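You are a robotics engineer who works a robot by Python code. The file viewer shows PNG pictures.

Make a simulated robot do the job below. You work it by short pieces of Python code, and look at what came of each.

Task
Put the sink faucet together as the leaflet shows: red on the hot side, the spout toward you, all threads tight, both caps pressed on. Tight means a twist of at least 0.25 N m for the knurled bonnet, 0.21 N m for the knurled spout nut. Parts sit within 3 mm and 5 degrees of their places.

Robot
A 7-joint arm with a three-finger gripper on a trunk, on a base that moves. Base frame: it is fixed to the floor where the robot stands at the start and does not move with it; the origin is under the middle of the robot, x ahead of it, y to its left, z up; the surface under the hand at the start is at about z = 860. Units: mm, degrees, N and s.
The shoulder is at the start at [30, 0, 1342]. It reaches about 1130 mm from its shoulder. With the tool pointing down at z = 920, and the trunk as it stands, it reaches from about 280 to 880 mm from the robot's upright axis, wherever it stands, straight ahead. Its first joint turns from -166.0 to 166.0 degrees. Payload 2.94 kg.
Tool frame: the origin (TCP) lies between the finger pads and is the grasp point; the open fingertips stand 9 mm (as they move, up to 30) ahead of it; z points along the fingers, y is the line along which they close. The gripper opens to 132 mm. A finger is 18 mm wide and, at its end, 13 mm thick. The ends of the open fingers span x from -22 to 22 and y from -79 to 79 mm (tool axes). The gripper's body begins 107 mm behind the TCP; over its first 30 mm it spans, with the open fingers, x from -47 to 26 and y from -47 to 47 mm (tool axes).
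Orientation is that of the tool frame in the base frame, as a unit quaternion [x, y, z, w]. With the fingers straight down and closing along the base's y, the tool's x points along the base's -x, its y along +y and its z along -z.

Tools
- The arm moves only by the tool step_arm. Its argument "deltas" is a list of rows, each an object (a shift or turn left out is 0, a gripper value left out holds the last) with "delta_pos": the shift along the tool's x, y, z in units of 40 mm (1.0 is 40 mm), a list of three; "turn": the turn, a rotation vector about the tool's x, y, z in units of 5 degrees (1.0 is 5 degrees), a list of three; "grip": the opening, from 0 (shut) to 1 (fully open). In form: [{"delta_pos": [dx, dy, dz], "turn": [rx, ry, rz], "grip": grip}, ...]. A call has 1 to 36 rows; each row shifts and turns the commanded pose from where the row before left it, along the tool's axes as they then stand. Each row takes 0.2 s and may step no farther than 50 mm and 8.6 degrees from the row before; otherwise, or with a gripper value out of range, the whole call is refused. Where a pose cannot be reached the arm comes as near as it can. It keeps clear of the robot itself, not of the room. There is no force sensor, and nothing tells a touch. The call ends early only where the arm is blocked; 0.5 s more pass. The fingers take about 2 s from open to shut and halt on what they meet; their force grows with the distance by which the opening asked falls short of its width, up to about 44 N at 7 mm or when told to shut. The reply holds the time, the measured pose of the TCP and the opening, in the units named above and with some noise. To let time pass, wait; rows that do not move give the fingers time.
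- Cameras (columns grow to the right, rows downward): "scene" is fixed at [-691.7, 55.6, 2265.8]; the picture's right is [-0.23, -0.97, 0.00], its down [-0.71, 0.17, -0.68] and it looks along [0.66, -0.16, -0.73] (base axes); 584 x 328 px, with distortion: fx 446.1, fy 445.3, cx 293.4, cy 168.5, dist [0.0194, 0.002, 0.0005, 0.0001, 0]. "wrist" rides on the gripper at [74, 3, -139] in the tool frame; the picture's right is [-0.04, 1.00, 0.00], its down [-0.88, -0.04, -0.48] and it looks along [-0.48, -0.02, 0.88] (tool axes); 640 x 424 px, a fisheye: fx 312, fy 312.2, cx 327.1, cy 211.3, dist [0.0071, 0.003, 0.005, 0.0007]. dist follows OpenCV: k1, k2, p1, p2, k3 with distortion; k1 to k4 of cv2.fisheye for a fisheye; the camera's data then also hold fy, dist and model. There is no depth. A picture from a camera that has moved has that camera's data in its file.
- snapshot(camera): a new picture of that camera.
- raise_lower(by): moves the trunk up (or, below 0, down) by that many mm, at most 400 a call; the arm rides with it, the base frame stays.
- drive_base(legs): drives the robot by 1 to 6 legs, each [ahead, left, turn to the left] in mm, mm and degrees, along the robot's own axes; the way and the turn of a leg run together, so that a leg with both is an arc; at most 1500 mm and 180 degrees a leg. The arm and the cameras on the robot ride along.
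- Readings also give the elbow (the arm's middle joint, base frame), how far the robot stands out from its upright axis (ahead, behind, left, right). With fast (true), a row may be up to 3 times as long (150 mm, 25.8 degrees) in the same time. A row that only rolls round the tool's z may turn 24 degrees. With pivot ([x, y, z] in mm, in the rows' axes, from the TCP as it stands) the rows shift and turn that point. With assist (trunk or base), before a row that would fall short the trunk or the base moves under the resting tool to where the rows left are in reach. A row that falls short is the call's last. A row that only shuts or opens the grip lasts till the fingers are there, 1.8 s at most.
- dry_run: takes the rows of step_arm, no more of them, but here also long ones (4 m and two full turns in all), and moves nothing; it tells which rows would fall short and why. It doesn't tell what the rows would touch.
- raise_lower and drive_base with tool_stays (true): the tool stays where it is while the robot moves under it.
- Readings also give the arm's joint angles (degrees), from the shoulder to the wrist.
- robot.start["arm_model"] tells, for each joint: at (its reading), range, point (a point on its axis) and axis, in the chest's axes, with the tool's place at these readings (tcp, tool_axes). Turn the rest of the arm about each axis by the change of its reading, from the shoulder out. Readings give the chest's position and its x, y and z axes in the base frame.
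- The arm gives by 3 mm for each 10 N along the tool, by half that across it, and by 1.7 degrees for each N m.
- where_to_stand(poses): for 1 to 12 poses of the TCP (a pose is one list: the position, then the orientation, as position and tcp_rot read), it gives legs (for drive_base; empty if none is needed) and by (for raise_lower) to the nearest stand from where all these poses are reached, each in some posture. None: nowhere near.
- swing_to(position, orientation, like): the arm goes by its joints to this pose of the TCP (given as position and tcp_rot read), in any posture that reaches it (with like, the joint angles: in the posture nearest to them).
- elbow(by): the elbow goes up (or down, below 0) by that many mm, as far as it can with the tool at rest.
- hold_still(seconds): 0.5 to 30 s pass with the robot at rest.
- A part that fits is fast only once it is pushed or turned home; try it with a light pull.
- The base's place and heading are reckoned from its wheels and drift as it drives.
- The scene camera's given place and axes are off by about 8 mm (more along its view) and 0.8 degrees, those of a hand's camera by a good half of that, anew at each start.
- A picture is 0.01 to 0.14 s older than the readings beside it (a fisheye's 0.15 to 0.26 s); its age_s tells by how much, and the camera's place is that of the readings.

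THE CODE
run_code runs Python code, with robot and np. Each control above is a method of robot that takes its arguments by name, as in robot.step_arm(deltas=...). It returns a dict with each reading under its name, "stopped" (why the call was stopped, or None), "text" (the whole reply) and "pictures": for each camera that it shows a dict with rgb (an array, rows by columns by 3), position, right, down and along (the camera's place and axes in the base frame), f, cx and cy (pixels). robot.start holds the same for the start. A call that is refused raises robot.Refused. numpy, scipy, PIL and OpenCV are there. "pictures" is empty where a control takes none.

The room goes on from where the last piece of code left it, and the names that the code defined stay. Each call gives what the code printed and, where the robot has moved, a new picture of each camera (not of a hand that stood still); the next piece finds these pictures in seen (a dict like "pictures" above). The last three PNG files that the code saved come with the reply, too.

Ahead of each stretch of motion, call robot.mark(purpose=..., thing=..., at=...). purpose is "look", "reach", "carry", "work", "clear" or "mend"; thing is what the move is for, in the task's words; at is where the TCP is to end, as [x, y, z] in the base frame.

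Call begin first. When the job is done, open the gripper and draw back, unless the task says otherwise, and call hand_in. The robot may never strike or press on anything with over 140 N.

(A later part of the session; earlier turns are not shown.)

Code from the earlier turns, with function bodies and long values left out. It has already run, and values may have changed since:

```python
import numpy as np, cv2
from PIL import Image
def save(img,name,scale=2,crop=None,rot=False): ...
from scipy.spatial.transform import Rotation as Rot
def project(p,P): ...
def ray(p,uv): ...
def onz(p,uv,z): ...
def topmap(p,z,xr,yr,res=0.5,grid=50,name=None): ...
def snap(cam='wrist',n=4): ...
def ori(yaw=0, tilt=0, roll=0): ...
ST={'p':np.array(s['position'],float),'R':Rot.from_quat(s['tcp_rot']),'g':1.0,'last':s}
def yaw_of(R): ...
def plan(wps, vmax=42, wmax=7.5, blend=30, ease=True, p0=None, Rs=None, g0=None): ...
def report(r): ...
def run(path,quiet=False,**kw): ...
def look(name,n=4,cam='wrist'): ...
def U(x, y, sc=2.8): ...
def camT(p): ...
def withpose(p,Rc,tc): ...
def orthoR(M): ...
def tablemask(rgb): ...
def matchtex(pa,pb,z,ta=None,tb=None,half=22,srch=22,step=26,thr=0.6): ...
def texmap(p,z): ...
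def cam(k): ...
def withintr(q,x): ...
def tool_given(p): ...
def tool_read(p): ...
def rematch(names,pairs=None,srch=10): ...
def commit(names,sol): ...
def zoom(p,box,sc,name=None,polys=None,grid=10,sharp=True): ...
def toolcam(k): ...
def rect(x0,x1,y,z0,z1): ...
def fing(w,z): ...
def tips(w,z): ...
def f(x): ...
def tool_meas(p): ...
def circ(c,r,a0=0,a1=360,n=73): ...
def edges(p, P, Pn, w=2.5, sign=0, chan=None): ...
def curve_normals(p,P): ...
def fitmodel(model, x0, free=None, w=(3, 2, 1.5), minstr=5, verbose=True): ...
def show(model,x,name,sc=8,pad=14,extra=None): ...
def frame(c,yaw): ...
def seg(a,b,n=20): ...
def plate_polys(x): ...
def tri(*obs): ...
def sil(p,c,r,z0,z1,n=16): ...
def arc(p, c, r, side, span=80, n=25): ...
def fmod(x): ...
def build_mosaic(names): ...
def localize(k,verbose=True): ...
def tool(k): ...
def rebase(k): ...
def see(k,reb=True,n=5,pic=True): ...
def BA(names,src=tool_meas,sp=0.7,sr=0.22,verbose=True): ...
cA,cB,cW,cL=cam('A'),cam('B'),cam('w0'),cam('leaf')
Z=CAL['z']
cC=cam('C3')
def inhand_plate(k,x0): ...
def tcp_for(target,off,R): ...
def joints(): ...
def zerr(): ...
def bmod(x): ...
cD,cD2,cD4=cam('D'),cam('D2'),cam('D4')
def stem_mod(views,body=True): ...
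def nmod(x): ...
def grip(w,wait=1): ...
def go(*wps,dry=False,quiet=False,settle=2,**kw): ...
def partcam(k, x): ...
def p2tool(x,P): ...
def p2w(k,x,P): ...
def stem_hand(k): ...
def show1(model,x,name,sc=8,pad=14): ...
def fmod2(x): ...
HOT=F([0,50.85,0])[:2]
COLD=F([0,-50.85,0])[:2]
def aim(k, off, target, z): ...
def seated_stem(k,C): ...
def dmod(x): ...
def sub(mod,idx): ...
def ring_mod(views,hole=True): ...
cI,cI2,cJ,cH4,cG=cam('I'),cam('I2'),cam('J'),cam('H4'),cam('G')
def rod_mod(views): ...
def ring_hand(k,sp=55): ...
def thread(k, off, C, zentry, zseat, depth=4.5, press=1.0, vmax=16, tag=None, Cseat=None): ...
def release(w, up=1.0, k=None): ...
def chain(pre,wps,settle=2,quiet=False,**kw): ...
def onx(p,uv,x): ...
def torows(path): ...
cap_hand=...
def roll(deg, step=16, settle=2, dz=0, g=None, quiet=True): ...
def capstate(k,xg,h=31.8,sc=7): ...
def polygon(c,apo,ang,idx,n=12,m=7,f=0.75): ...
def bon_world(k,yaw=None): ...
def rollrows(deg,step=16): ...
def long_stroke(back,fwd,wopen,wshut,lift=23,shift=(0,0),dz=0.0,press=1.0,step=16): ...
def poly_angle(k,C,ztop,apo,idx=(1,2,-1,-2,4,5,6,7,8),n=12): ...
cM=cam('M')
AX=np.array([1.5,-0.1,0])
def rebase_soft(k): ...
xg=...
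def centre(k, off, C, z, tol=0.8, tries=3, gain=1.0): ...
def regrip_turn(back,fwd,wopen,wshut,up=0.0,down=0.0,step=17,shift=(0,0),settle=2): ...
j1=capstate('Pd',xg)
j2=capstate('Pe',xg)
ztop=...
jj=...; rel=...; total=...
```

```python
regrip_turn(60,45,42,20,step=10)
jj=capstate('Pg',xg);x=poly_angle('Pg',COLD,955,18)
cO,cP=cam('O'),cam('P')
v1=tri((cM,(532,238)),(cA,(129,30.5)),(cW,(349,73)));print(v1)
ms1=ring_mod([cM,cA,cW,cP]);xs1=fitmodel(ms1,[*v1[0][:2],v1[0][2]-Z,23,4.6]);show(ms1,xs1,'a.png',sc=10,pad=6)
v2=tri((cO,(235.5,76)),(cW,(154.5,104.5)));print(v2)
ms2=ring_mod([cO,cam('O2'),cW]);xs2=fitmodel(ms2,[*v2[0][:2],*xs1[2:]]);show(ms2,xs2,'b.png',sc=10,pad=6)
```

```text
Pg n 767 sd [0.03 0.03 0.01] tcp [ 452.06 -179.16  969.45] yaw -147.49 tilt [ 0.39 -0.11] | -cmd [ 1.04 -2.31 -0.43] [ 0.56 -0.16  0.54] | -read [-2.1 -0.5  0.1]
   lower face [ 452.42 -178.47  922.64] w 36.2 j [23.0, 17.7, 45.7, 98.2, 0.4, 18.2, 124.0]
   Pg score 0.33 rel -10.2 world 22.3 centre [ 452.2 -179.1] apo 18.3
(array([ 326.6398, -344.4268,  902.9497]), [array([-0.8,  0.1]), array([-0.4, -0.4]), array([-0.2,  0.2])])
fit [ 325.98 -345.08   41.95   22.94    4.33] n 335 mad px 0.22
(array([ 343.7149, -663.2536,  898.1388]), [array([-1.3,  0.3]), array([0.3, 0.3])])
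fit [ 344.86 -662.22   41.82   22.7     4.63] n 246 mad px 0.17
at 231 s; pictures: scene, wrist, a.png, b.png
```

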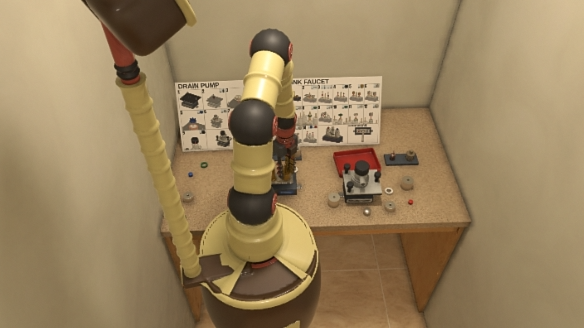

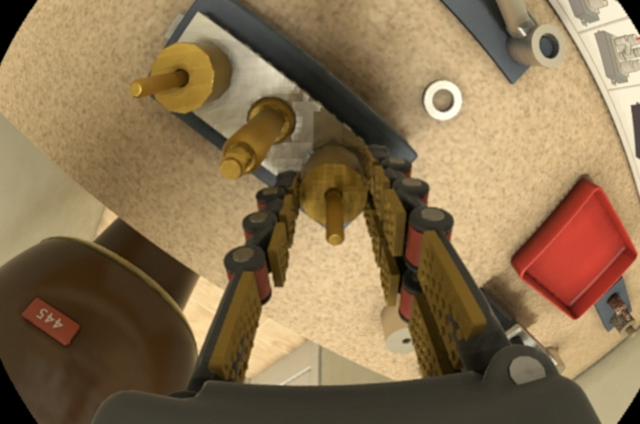

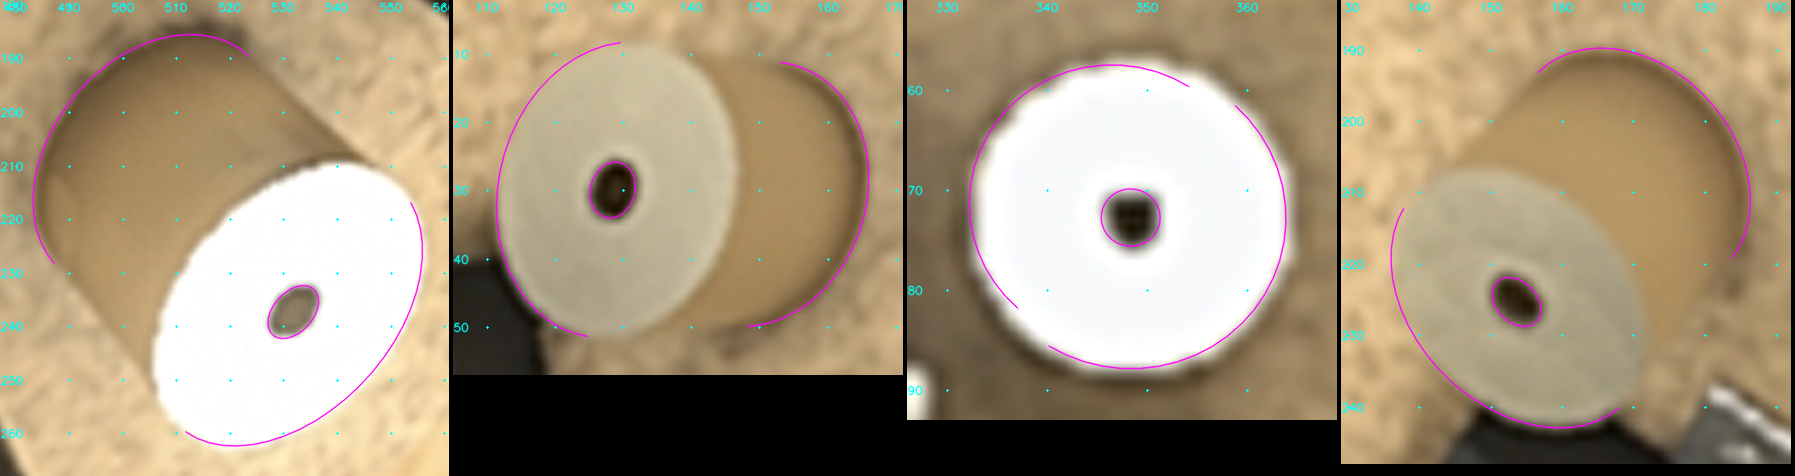

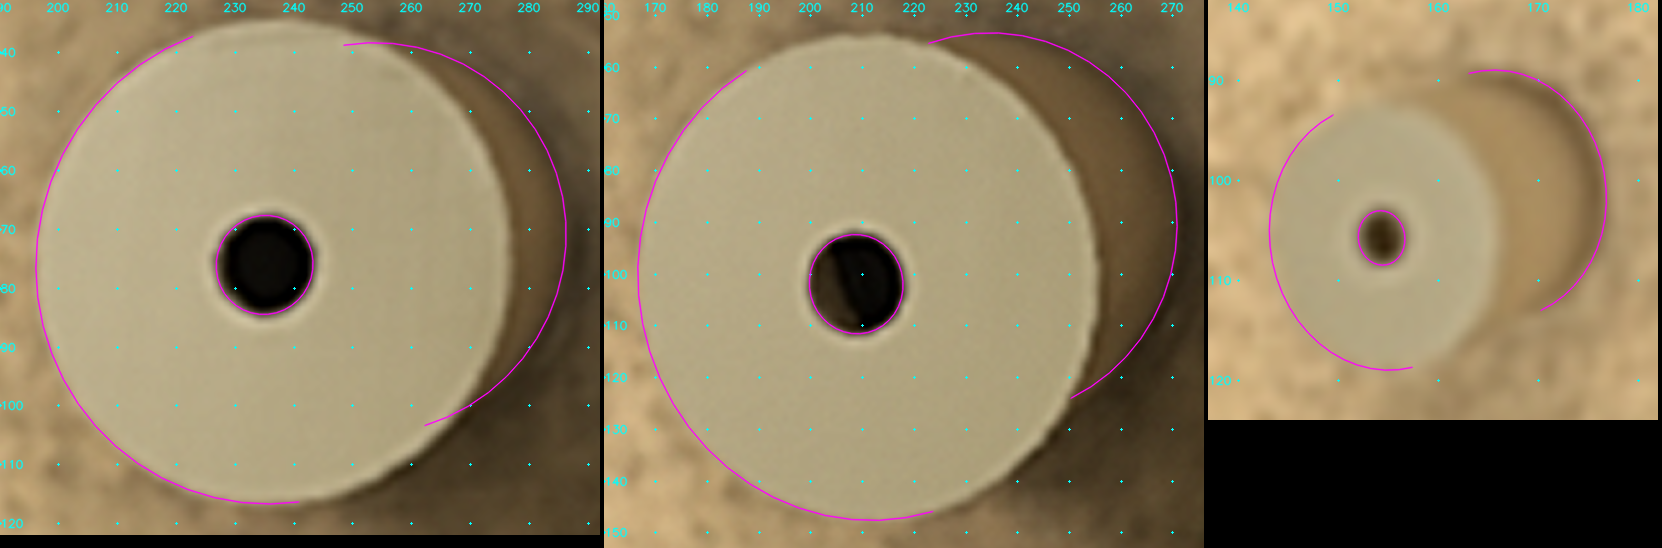

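```python
V1=xs1[:2].copy();V2=xs2[:2].copy()
ST['p']=ST['p']+[0.9,-2.3,-0.7]
Rg=ori(-101);g=tcp_for([*V1,0],AX,Rg)
robot.mark(purpose='clear',thing='second knurled bonnet',at=[COLD[0],COLD[1],1000])
r=robot.step_arm(deltas=[{'grip':43/132}]);ST['g']=43/132
go((ST['p']+[0,0,30],None),settle=0,quiet=True,ease=False,vmax=20)
robot.mark(purpose='reach',thing='sleeve',at=[g[0],g[1],917])
go((ST['p']+[0,0,52],None),([g[0],g[1]+10,1040],Rg,58),([g[0],g[1],1000],Rg,58),([g[0],g[1],942],Rg,58),blend=25,vmax=42)
c=see('Q',pic=False)
xs1=fitmodel(ring_mod([c,cM,cA,cP]),xs1);V1=xs1[:2].copy()
T,tp=tool('Q');print('sleeve in tool',T.inv().apply(np.r_[V1,Z+xs1[2]]-tp))
zoom(c,(270,110,400,240),7,'a.png',polys=[it[1] for it in ring_mod([c])(xs1)]);joints()
```

```text
t 235.9 pos [326.8, -344.8, 941.0] err [ 1.   1.8 -1. ] rot err [ 0.4  -0.12 -0.03] yaw -101.0 w 58.3 stopped None
Q n 464 sd [0.03 0.04 0.03] tcp [ 325.06 -345.75  941.39] yaw -101.06 tilt [ 0.32 -0.01] | -cmd [-0.73  0.83 -0.61] [ 0.32 -0.01 -0.06] | -read [-1.7 -0.9  0.4]
fit [ 326.01 -344.99   41.98   22.8     4.47] n 331 mad px 0.18
sleeve in tool [ 0.7106  0.8215 39.1588]
   j [49.6, 20.6, 47.2, 96.6, 1.0, 15.5, 50.4] chest [4.8, -2.6, 1341.2] [0.0031, -0.0022, 1.0]
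at 236 s; pictures: scene, wrist, a.png
```

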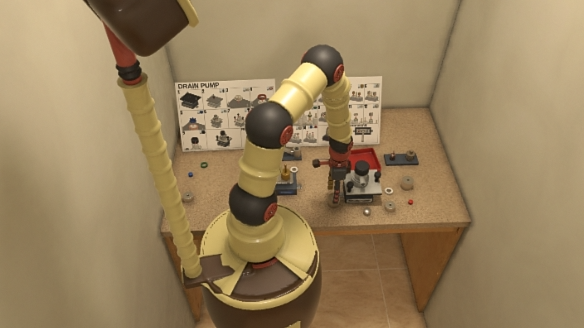

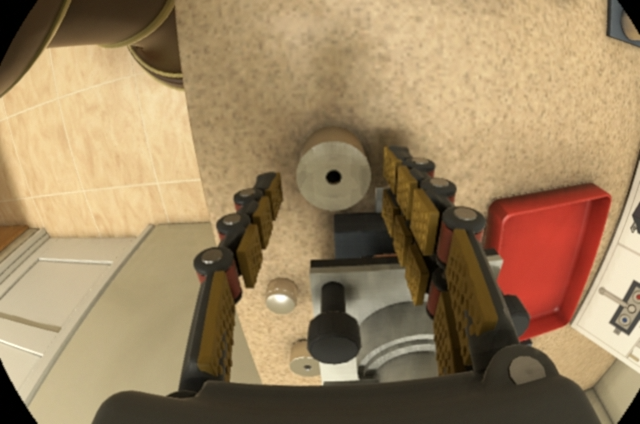

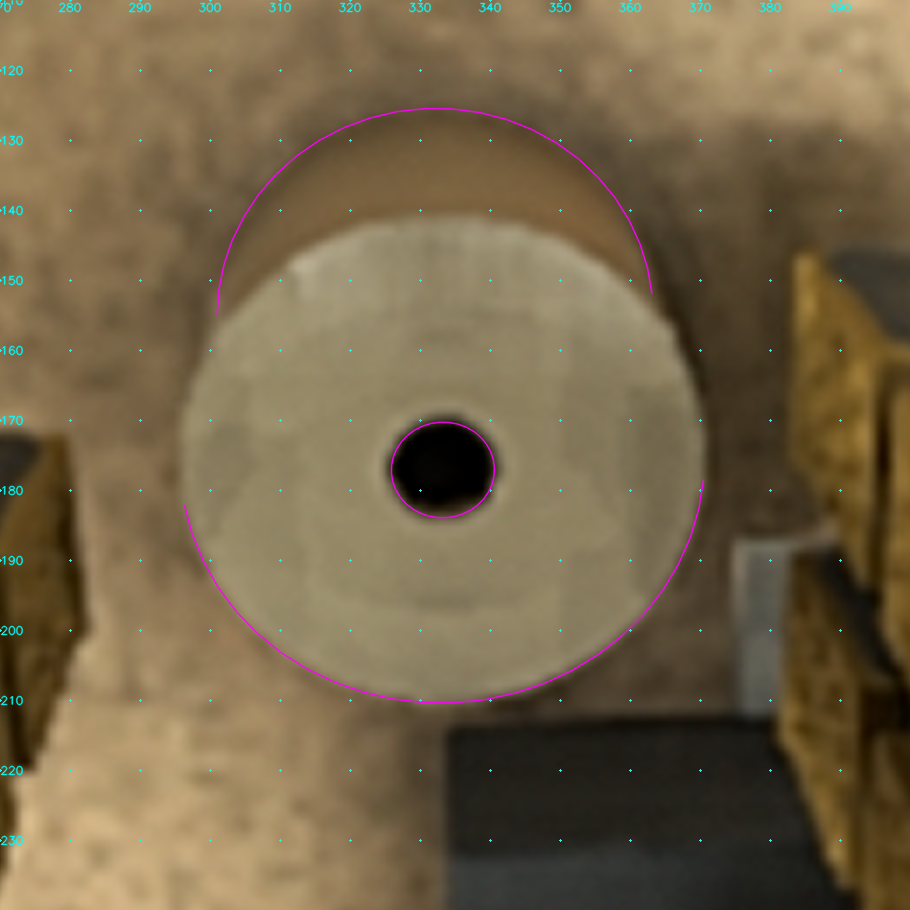

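```python
go((aim('Q',AX+[0,0,29],V1,917.3),None,55),settle=0,quiet=True,vmax=20)
r=grip(39)
look('Q2',3);localize('Q2');T,tp=tool('Q2');pin=T.inv().apply(np.r_[V1,Z+xs1[2]]-tp);print(pin)
def rod_tip(C,keys,z0=965):
    vs=[(cam(k),z0,994,1) for k in keys]
    m=rod_mod(vs);x=fitmodel(lambda y:m(np.r_[y[:2],y[:2],y[2:]]),[*C,998.3,3.85],w=(2,1.5,1.5));return x
xh_=rod_tip(HOT,['Pg','Pf8','Pc','P','Ns','Np']);xc=rod_tip(COLD,['Pg','Pf8','Pf7']);print(xh_[:2]-HOT,xc[:2]-COLD)
RODH=xh_[:2].copy()
if 42<r['width']<48:
    g=tcp_for([*RODH,0],np.r_[pin[:2],0],Rg)
    robot.mark(purpose='carry',thing='sleeve',at=[g[0],g[1],976])
    go((ST['p']+[0,8,75],None),([400,-230,1074],None),([g[0],g[1],1076],Rg),([g[0],g[1],1025],None),blend=25)
    c=see('R',pic=False)
    xg=fitmodel(cap_hand('R'),[*pin,0,0,42,22.8,4.6],free=[0,1,6,7]);show1(cap_hand('R'),xg,'a.png',sc=10)
    off=p2tool(xg,[0,0,-3]);aim('R',off,RODH,0)
```

```text
off by [-0.75  0.89] point z 912.4
t 238.6 pos [329.9, -347.5, 917.8] err [ 4.1 -0.9  0.5] rot err [0.09 0.05 0.19] yaw -100.9 w 44.4 stopped None
Q2 n 393 sd [0.03 0.05 0.03] tcp [ 326.89 -347.47  917.78] yaw -101.04 tilt [0.37 0.02] | -cmd [ 1.08 -0.83  0.48] [0.04 0.03 0.03] | -read [-3.  0. -0.]
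[ 2.1731 -1.3168 15.5594]
fit [471.28 -79.39 997.07   3.88] n 220 mad px 0.27
fit [ 452.61 -179.13  997.44    3.93] n 114 mad px 0.18
[-0.0435 -0.6729] [ 0.2359 -0.4875]
t 242.2 pos [474.4, -80.3, 1021.6] err [ 2.2  1.5 -3.4] rot err [-0.27 -0.22  0.13] yaw -100.9 w 44.4 stopped None
R n 607 sd [0.07 0.04 0.03] tcp [ 472.62  -80.79 1023.54] yaw -100.98 tilt [-0.35 -0.15] | -cmd [ 0.46  0.99 -1.46] [-0.35 -0.15  0.02] | -read [-1.8 -0.5  1.9]
fit [ 1.19  0.45 15.56  0.    0.   42.   22.7   4.7 ] n 79 mad px 0.18
off by [ 2.05 -0.43] point z 1005.0
at 242 s; pictures: scene, wrist, a.png
```

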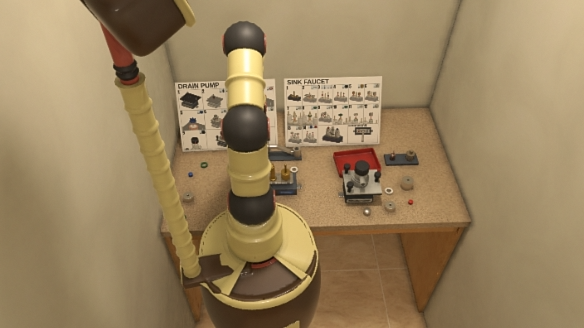

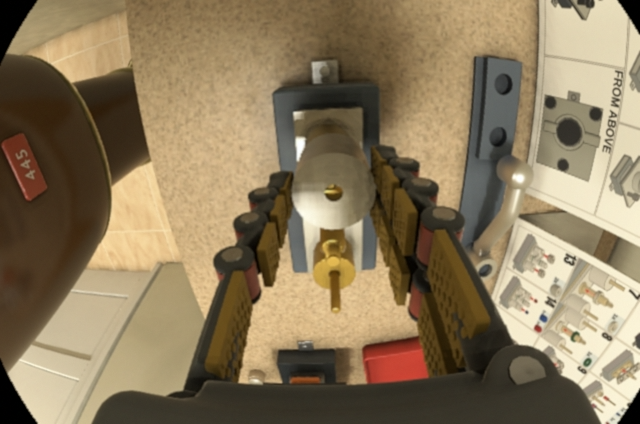

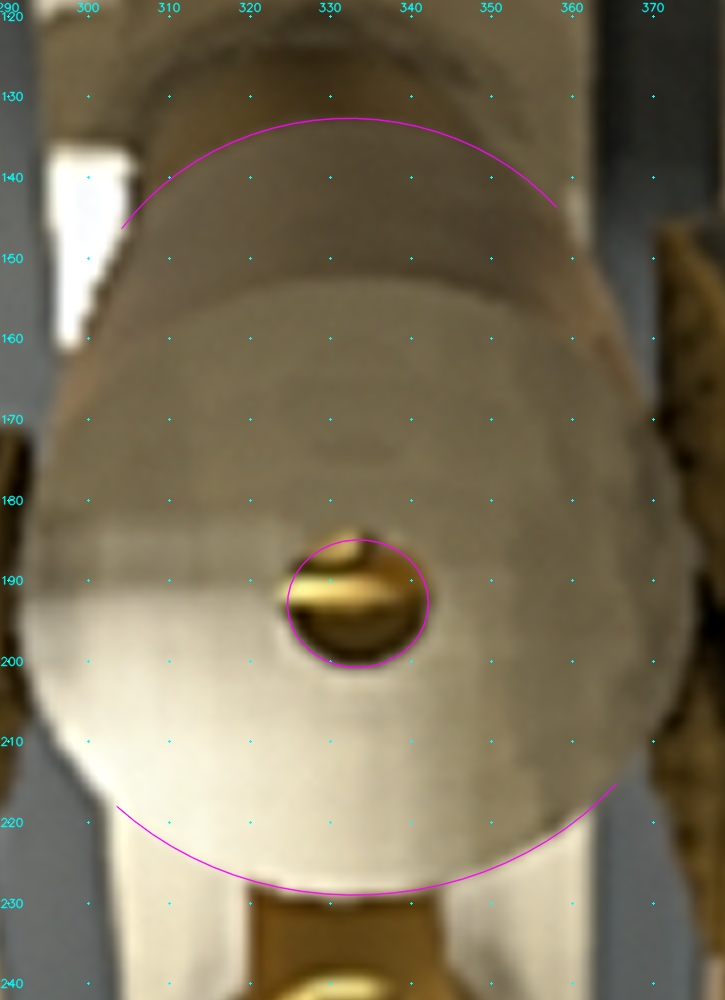

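```python
RODH=np.array([471.3,-79.0]);off=p2tool(xg,[0,0,-7])
k,e=centre('R',off,RODH,1000.3,tol=0.9,tries=3,gain=0.85)
if e<1.2:
    ok=thread(k,off,RODH,997.8,957+35,press=0,Cseat=RODH,tag='R3') if 0 else None
    go((aim(k,off,RODH,992.5+off[2]),None),vmax=6,quiet=True);see('R3a',pic=False,reb=False,n=3)
    zb=p2w('R3a',xg,[0,0,-7])[2];print('inner face',zb)
    if zb<994.6:
        go((aim('R3a',off,RODH,918.5+2.5+35+off[2]),None),vmax=14,quiet=True)
        jj=capstate('R3b',xg,42);Image.fromarray(jj).save('a.png')
```

```text
off by [ 2.04 -0.84] point z 1001.0
R+ n 619 sd [0.06 0.04 0.03] tcp [ 470.52  -80.33 1022.29] yaw -100.99 tilt [-0.38 -0.2 ] | -cmd [-0.37 -0.26 -0.57] [-0.03 -0.06 -0.01] | -read [-2.4  0.1 -0.4]
left 0.40
off by [-0.04 -0.4 ] point z 999.7
R3a n 609 sd [0.06 0.04 0.03] tcp [ 471.31  -80.32 1016.03] yaw -100.98 tilt [-0.36 -0.18] | -cmd [ 0.39 -0.64  0.4 ] [-0.01 -0.03  0.  ] | -read [-1.7 -0.8  0.1]
inner face 993.469241243067
off by [ 0.75 -0.38] point z 993.5
R3b n 561 sd [0.05 0.03 0.03] tcp [469.85 -79.99 978.82] yaw -100.96 tilt [-0.3  -0.31] | -cmd [-0.32 -0.68  0.67] [ 0.05 -0.16  0.02] | -read [-1.3  0.4 -0.1]
   lower face [470.83 -79.2  921.26] w 44.4 j [10.2, 15.4, 46.0, 100.7, -0.8, 17.5, 91.5]
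at 246 s; pictures: scene, wrist, a.png
```

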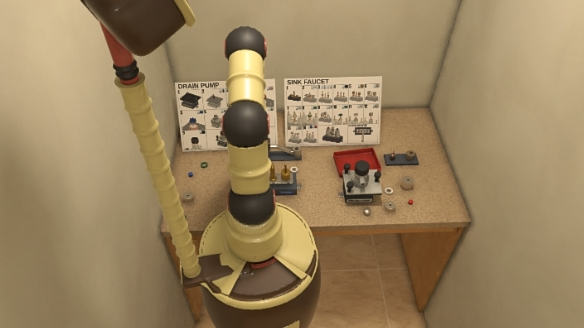

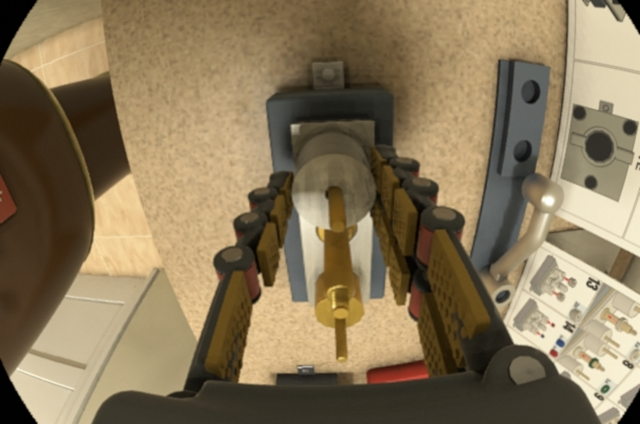

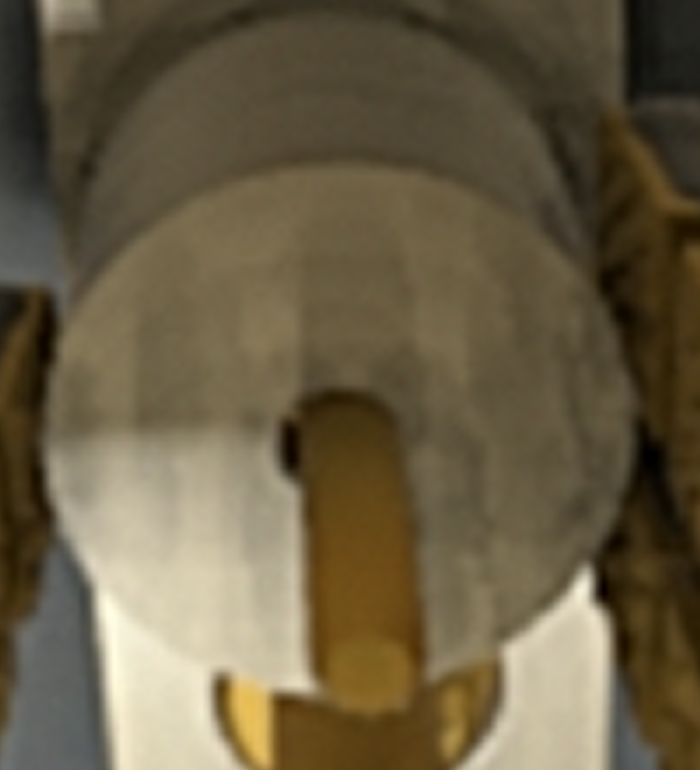

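```python
go((ST['p']+[0.4,0.2,-5],None),quiet=True)
jj=capstate('R3c',xg,42)
```

```text
R3c n 559 sd [0.05 0.03 0.03] tcp [469.95 -79.66 975.29] yaw -101.01 tilt [-0.49 -0.17] | -cmd [-0.63 -0.55  2.13] [-0.15 -0.02 -0.03] | -read [-1.4 -0.3  0.2]
   lower face [470.78 -79.07 917.73] w 44.4 j [10.0, 15.8, 46.1, 100.4, -1.4, 17.1, 92.3]
at 246 s; pictures: scene, wrist
```

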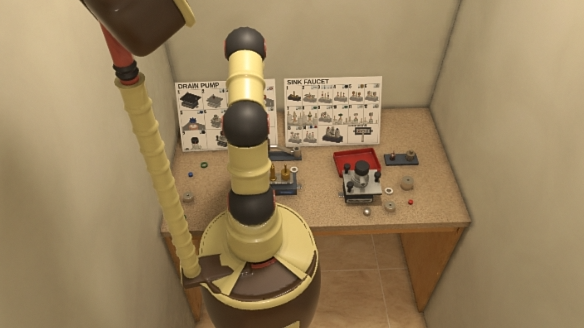

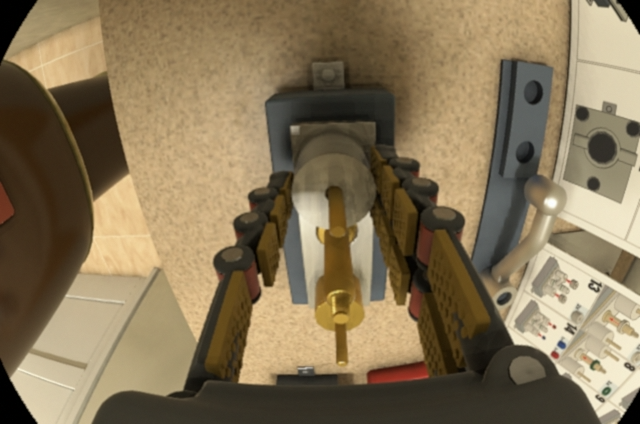

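```python
def letgo(w,up,thing,rise=28):
    robot.mark(purpose='clear',thing=thing,at=list(ST['p']+[0,0,rise]))
    return chain(release(w,up),[(ST['p']+[0,0,up+rise],None)],settle=0,quiet=True,ease=False,vmax=20)
letgo(57,2,'sleeve')
g=tcp_for([*V2,0],AX,Rg)
robot.mark(purpose='reach',thing='second sleeve',at=[g[0],g[1],917])
go((ST['p']+[0,0,60],None),([460,-420,1080],None),([g[0]+10,g[1],1055],Rg,58),([g[0],g[1],942],Rg,58),blend=35,vmax=45)
c=see('S',pic=False)
xs2=fitmodel(ring_mod([c,cO]),xs2);V2=xs2[:2].copy()
T,tp=tool('S');print('sleeve in tool',T.inv().apply(np.r_[V2,Z+xs2[2]]-tp))
zoom(c,(270,110,400,240),7,'a.png',polys=[it[1] for it in ring_mod([c])(xs2)]);joints()
```

```text
t 253.3 pos [347.2, -662.3, 942.5] err [2.5 1.4 0.5] rot err [0.02 0.16 0.04] yaw -101.0 w 57.7 stopped None
S n 383 sd [0.05 0.08 0.04] tcp [ 344.21 -662.93  941.64] yaw -101.04 tilt [0.13 0.18] | -cmd [-0.46  0.78 -0.36] [ 0.13  0.18 -0.04] | -read [-3.  -0.6 -0.9]
fit [ 344.81 -662.28   41.31   22.83    4.62] n 162 mad px 0.13
sleeve in tool [ 0.69    0.5983 40.072 ]
   j [64.5, 53.5, 25.4, 56.3, -0.1, 44.7, 36.4] chest [4.2, -6.3, 1341.6] [0.0032, -0.0046, 1.0]
at 253 s; pictures: scene, wrist, a.png
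```

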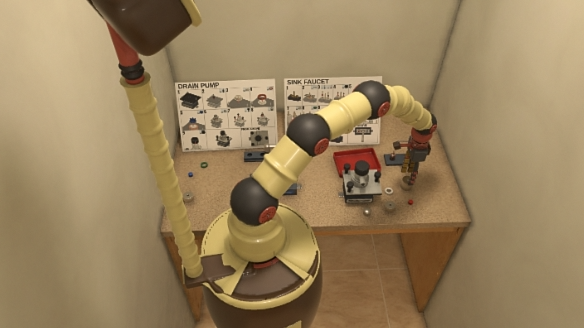

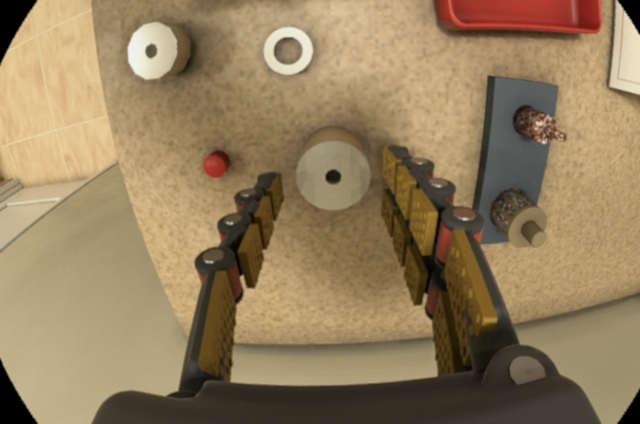

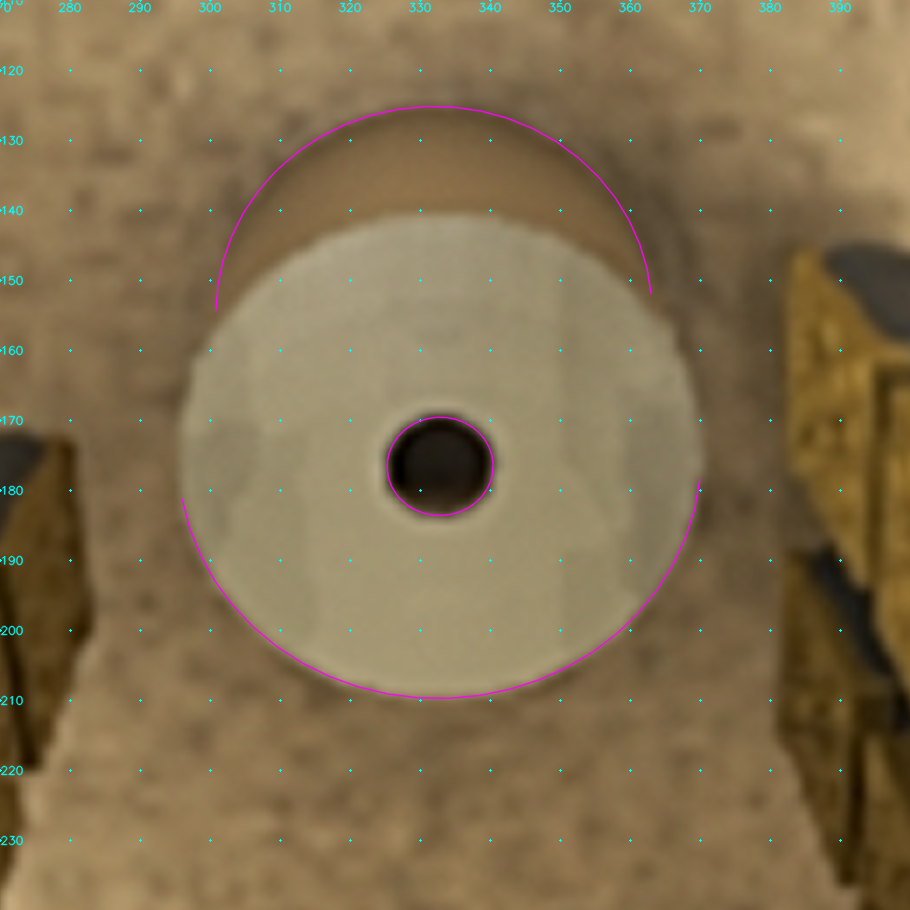

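```python
go((aim('S',AX+[0,0,29],V2,917.3),None,55),settle=0,quiet=True,vmax=20)
r=grip(39)
look('S2',3);localize('S2');T,tp=tool('S2');pin=T.inv().apply(np.r_[V2,Z+41.7]-tp);print(pin)
xc=rod_tip(COLD,['Pg','Pf8','R3b','R3c','Nb','Ne','Nf']);print(xc[:2]-COLD);RODC=xc[:2].copy()
if 42<r['width']<48:
    g=tcp_for([*RODC,0],np.r_[pin[0],0.4,0],Rg)
    robot.mark(purpose='carry',thing='second sleeve',at=[g[0],g[1],976])
    go((ST['p']+[3,0,80],None),([430,-600,1085],None),([480,-380,1088],None),([g[0],g[1],1078],Rg),([g[0],g[1],1027],None),blend=30,vmax=45)
    c=see('T',pic=False)
    xg=fitmodel(cap_hand('T'),[pin[0],0.4,pin[2],0,0,41.7,22.8,4.6],free=[0,1,6,7]);show1(cap_hand('T'),xg,'a.png',sc=8)
    off=p2tool(xg,[0,0,-7]);aim('T',off,RODC,0)
```

```text
off by [-0.5  0.9] point z 912.6
t 255.8 pos [347.1, -664.6, 918.0] err [ 2.4 -0.8  0.7] rot err [-0.1   0.15  0.17] yaw -100.9 w 44.6 stopped None
S2 n 343 sd [0.05 0.07 0.04] tcp [ 345.63 -664.06  917.84] yaw -101.04 tilt [0.13 0.28] | -cmd [ 0.92 -0.22  0.54] [-0.   0.1  0. ] | -read [-1.5  0.5 -0.2]
[ 1.5686 -1.0621 15.89  ]
fit [ 452.67 -178.72  997.63    3.8 ] n 254 mad px 0.28
[ 0.3031 -0.0807]
t 260.6 pos [452.7, -179.6, 1026.0] err [ 0.7  0.6 -1. ] rot err [0.02 0.16 0.13] yaw -100.9 w 44.6 stopped None
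T n 512 sd [0.08 0.07 0.05] tcp [ 452.1  -180.6  1026.94] yaw -100.96 tilt [0.1  0.04] | -cmd [ 0.12 -0.42 -0.06] [0.1  0.04 0.04] | -read [-0.6 -1.   0.9]
fit [ 1.87  0.19 15.89  0.    0.   41.7  22.77  4.9 ] n 83 mad px 0.14
off by [-0.04 -0.04] point z 1004.1
at 261 s; pictures: scene, wrist, a.png
```

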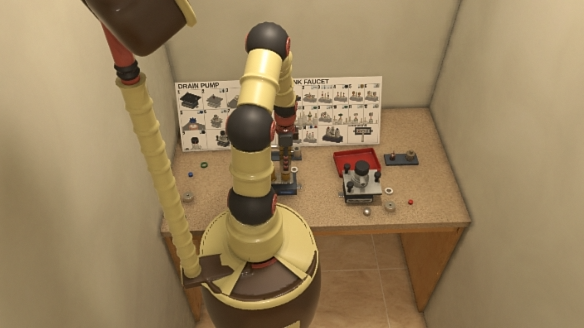

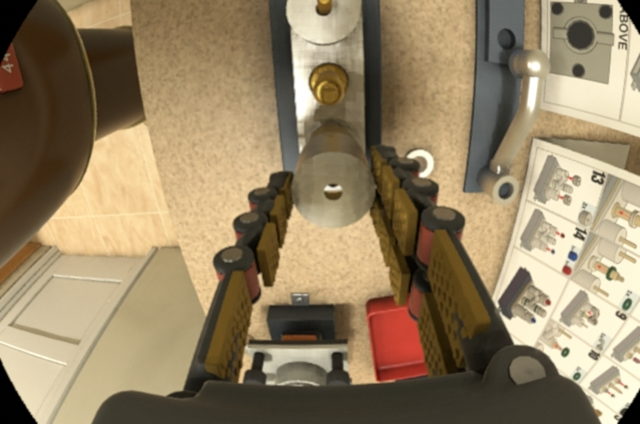

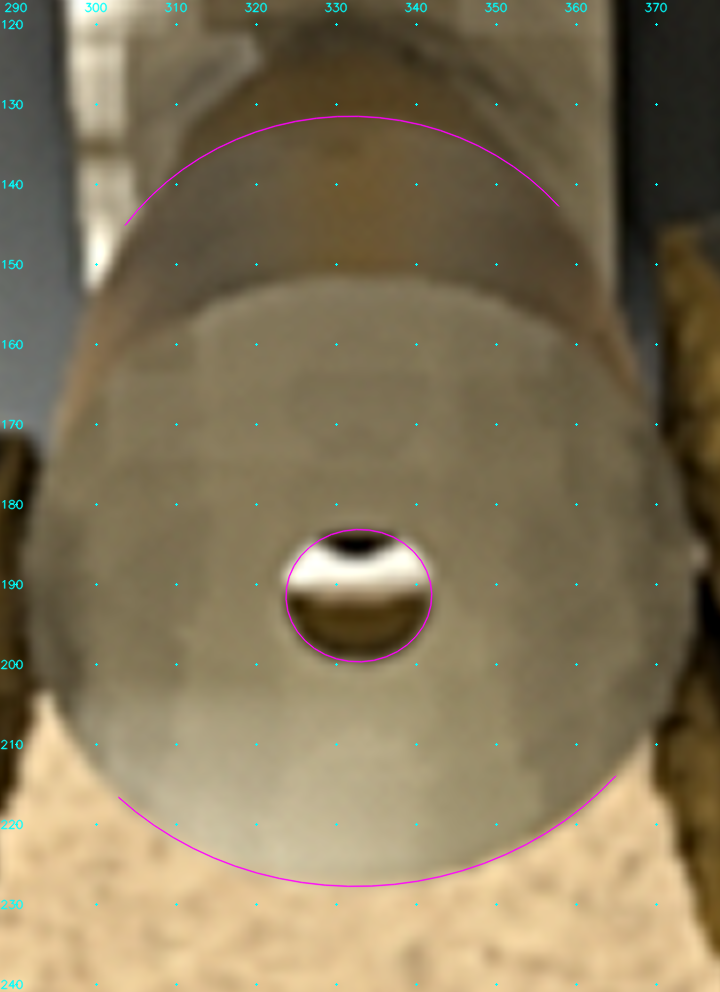

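```python
off=p2tool(xg,[0,0,-3])
go((aim('T',off,RODC,993+off[2]),None),vmax=7,quiet=True);see('Ta',pic=False,reb=False,n=3)
zb=p2w('Ta',xg,[0,0,-3])[2];print('inner face',zb)
if zb<995:
    q=aim('Ta',off,RODC,917.8-1.8+38.7+off[2])
    go((q+[0,0,6],None),(q,None),vmax=13,quiet=True,blend=3)
    jj=capstate('Tb',xg,41.7)
cS,cS2,cK=cam('S'),cam('S2'),cam('K')
w1=onz(cD4,(193,48),Z+6);mw1=ring_mod([cD4,cI,cA,cam('Pg'),cam('Ns'),cM]);xw1=fitmodel(mw1,[*w1[:2],6,16.5,9.5]);show(mw1,xw1,'a.png',sc=10,pad=6)
w2=onz(cS,(288,51),Z+6);mw2=ring_mod([cS,cS2,cW]);xw2=fitmodel(mw2,[*w2[:2],*xw1[2:]]);show(mw2,xw2,'b.png',sc=10,pad=6)
g1=onz(cC,(498,50),Z+6);mg1=ring_mod([cC,cB,cam('Ng'),cA]);xg1=fitmodel(mg1,[*g1[:2],6,15.5,9.5]);
g2=onz(cB,(362,303),Z+5);mg2=ring_mod([cB,cA,cC,cam('Nd')]);xg2=fitmodel(mg2,[*g2[:2],*xg1[2:]]);show(lambda x:mg1(xg1)+mg2(xg2)[6:7],None,'c.png',sc=10,pad=6) if 0 else show(mg1,xg1,'c.png',sc=10,pad=6)
```

```text
off by [-0.04 -0.04] point z 1008.1
Ta n 507 sd [0.07 0.07 0.05] tcp [ 451.72 -181.44 1011.7 ] yaw -100.98 tilt [0.15 0.09] | -cmd [-0.42 -0.89 -0.19] [ 0.05  0.05 -0.02] | -read [-1.9 -1.1 -0.3]
inner face 992.8108806582605
off by [-0.43 -0.87] point z 992.8
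Tb n 527 sd [0.05 0.05 0.04] tcp [ 452.17 -180.63  976.05] yaw -100.98 tilt [0.15 0.12] | -cmd [-0.41 -0.95  2.27] [ 0.05  0.08 -0.02] | -read [-2.1 -1.   0.3]
   lower face [ 452.59 -178.68  918.47] w 44.6 j [23.1, 17.0, 45.6, 98.4, 0.2, 19.0, 77.6]
fit [ 533.21 -233.01    8.02   15.99    9.22] n 467 mad px 0.24
fit [ 334.18 -581.62    7.37   16.02    9.33] n 252 mad px 0.14
fit [389.01 245.85   5.4   15.44   9.51] n 207 mad px 0.13
fit [648.97 135.8    5.58  15.19   4.22] n 285 mad px 0.17
at 263 s; pictures: scene, wrist, a.png, b.png, c.png
```

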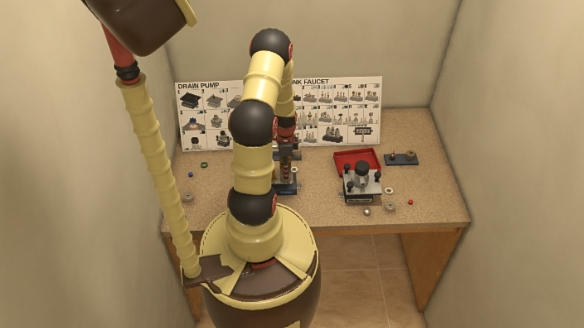

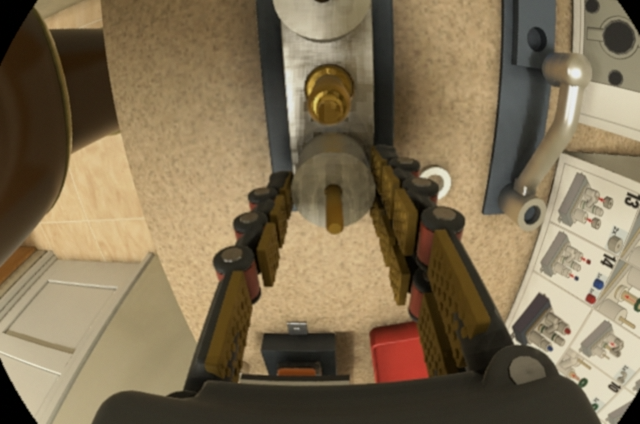

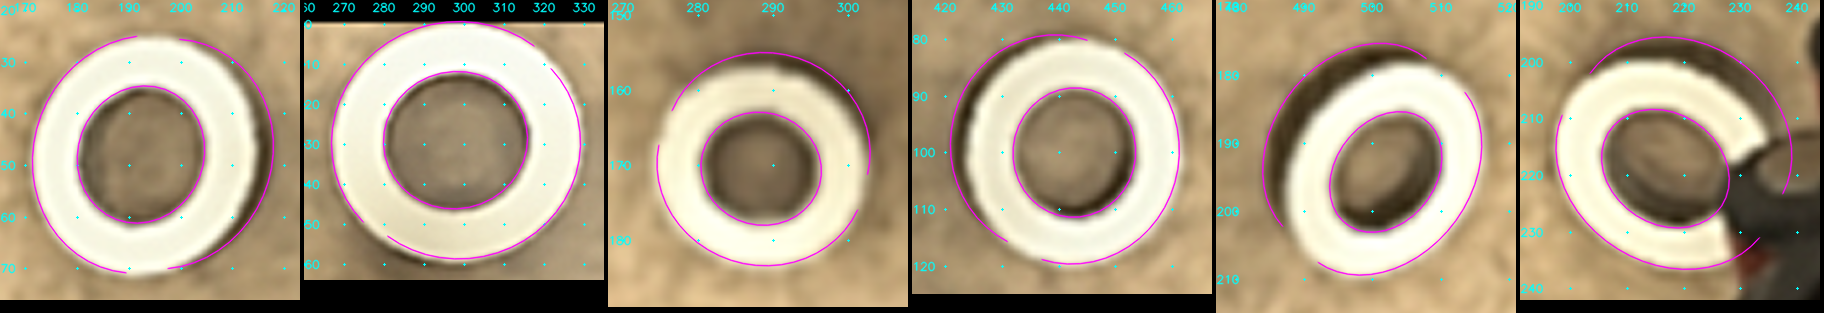

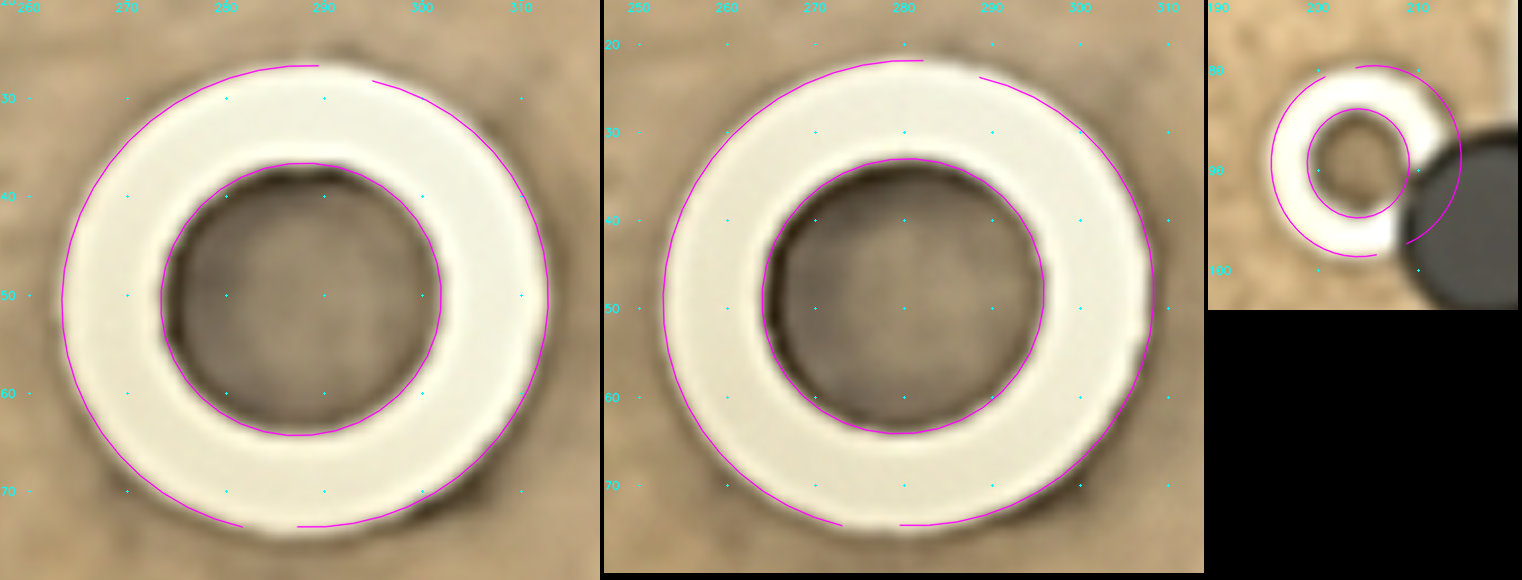

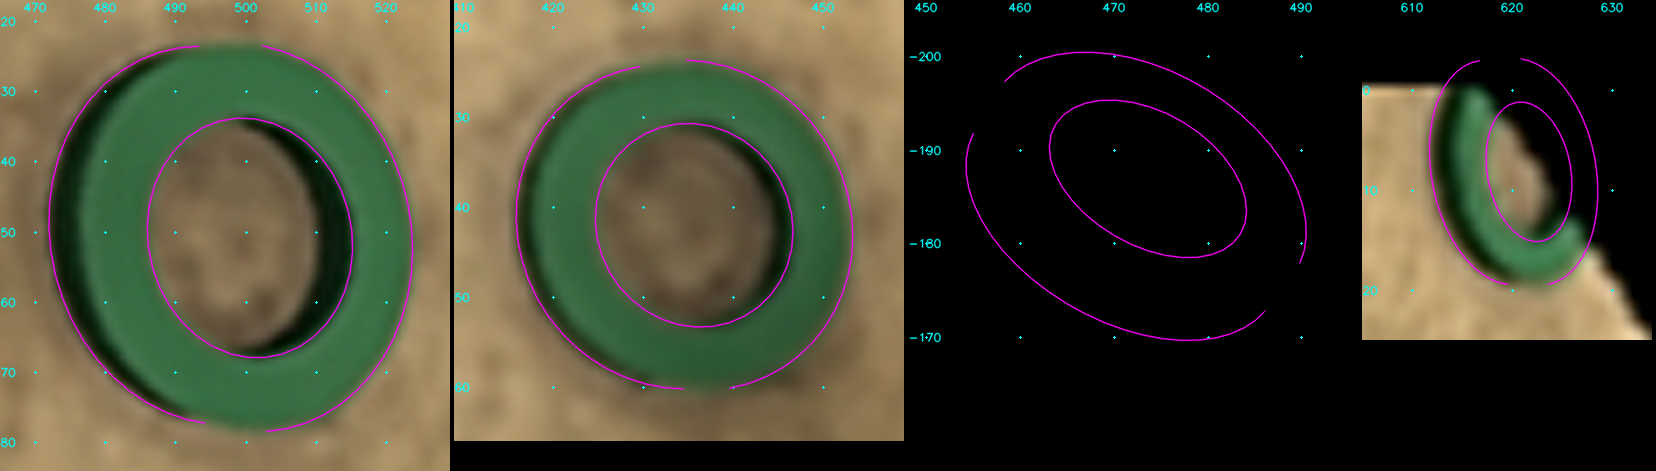

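```python
W1=xw1[:2].copy();W2=xw2[:2].copy();G1=xg1[:2].copy();G2=xg2[:2].copy()
ST['p']=ST['p']+[-0.4,-0.9,0]
letgo(54,2,'second sleeve')
Rw=ori(-65);g=tcp_for([*W1,0],AX,Rw)
robot.mark(purpose='reach',thing='white washer',at=[g[0],g[1],889])
go((ST['p']+[0,0,38],None),([g[0],g[1],1030],Rw,42),([g[0],g[1],902],Rw,42),blend=22)
c=see('U',pic=False)
T,tp=tool('U');print('washer in tool',T.inv().apply(np.r_[W1,Z+8]-tp))
zoom(c,(270,120,400,240),7,'a.png',polys=[it[1] for it in ring_mod([c])(xw1)]);joints()
```

```text
t 268.9 pos [534.0, -235.1, 902.5] err [ 0.1 -0.8  0.5] rot err [0.   0.   0.07] yaw -64.9 w 56.6 stopped None
U n 457 sd [0.03 0.03 0.03] tcp [ 532.98 -235.06  901.78] yaw -64.99 tilt [-0.06 -0.07] | -cmd [-0.95 -0.74 -0.22] [-0.06 -0.07  0.01] | -read [-1.   0.  -0.7]
washer in tool [ 1.8169  1.0519 33.5266]
   j [25.0, 34.6, 41.9, 81.2, 0.0, 22.0, 39.9] chest [7.4, -1.8, 1342.9] [0.0049, -0.0012, 1.0]
at 269 s; pictures: scene, wrist, a.png
```

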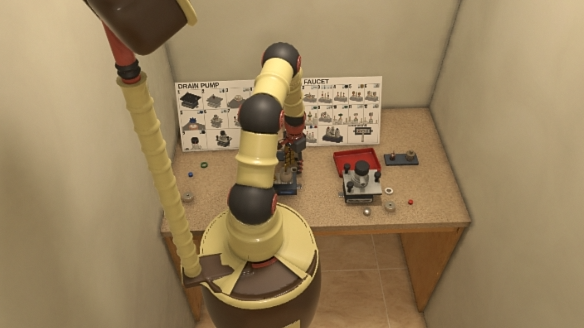

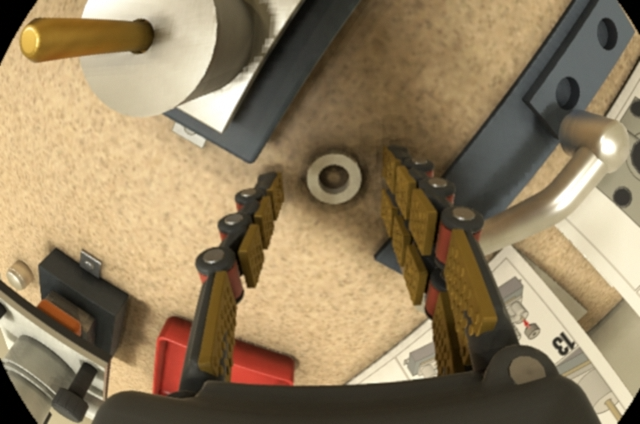

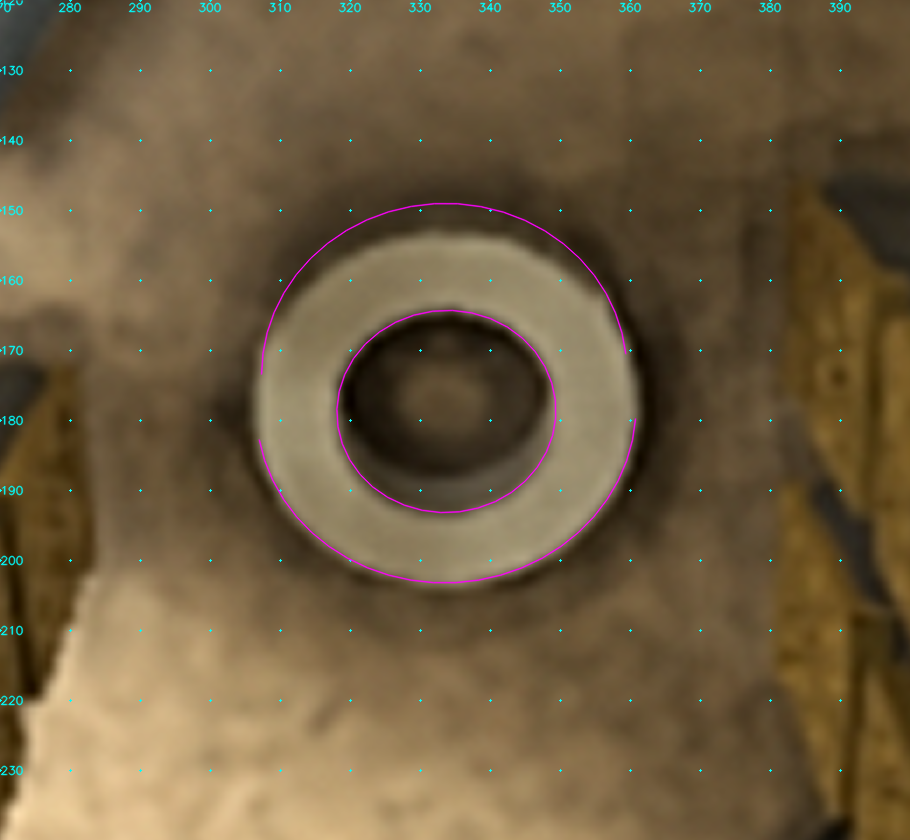

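```python
ST['g']=38.5/132
go((aim('U',AX+[0,0,29],W1,887.0),None),vmax=6,settle=3)
c=see('U2',pic=False,reb=False,n=3)
zoom(c,(270,120,400,240),7,'a.png',polys=[it[1] for it in ring_mod([c])(xw1)])
```

```text
off by [-0.92 -0.77] point z 872.8
t 270.5 pos [535.7, -234.3, 890.3] err [ 1.8 -0.   3.3] rot err [0.06 0.07 0.06] yaw -64.9 w 38.6 stopped None
U2 n 378 sd [0.04 0.03 0.03] tcp [ 533.95 -233.96  890.05] yaw -64.98 tilt [-0.01 -0.  ] | -cmd [0.06 0.34 3.05] [0.06 0.06 0.01] | -read [-1.7  0.3 -0.2]
at 271 s; pictures: scene, wrist, a.png
```

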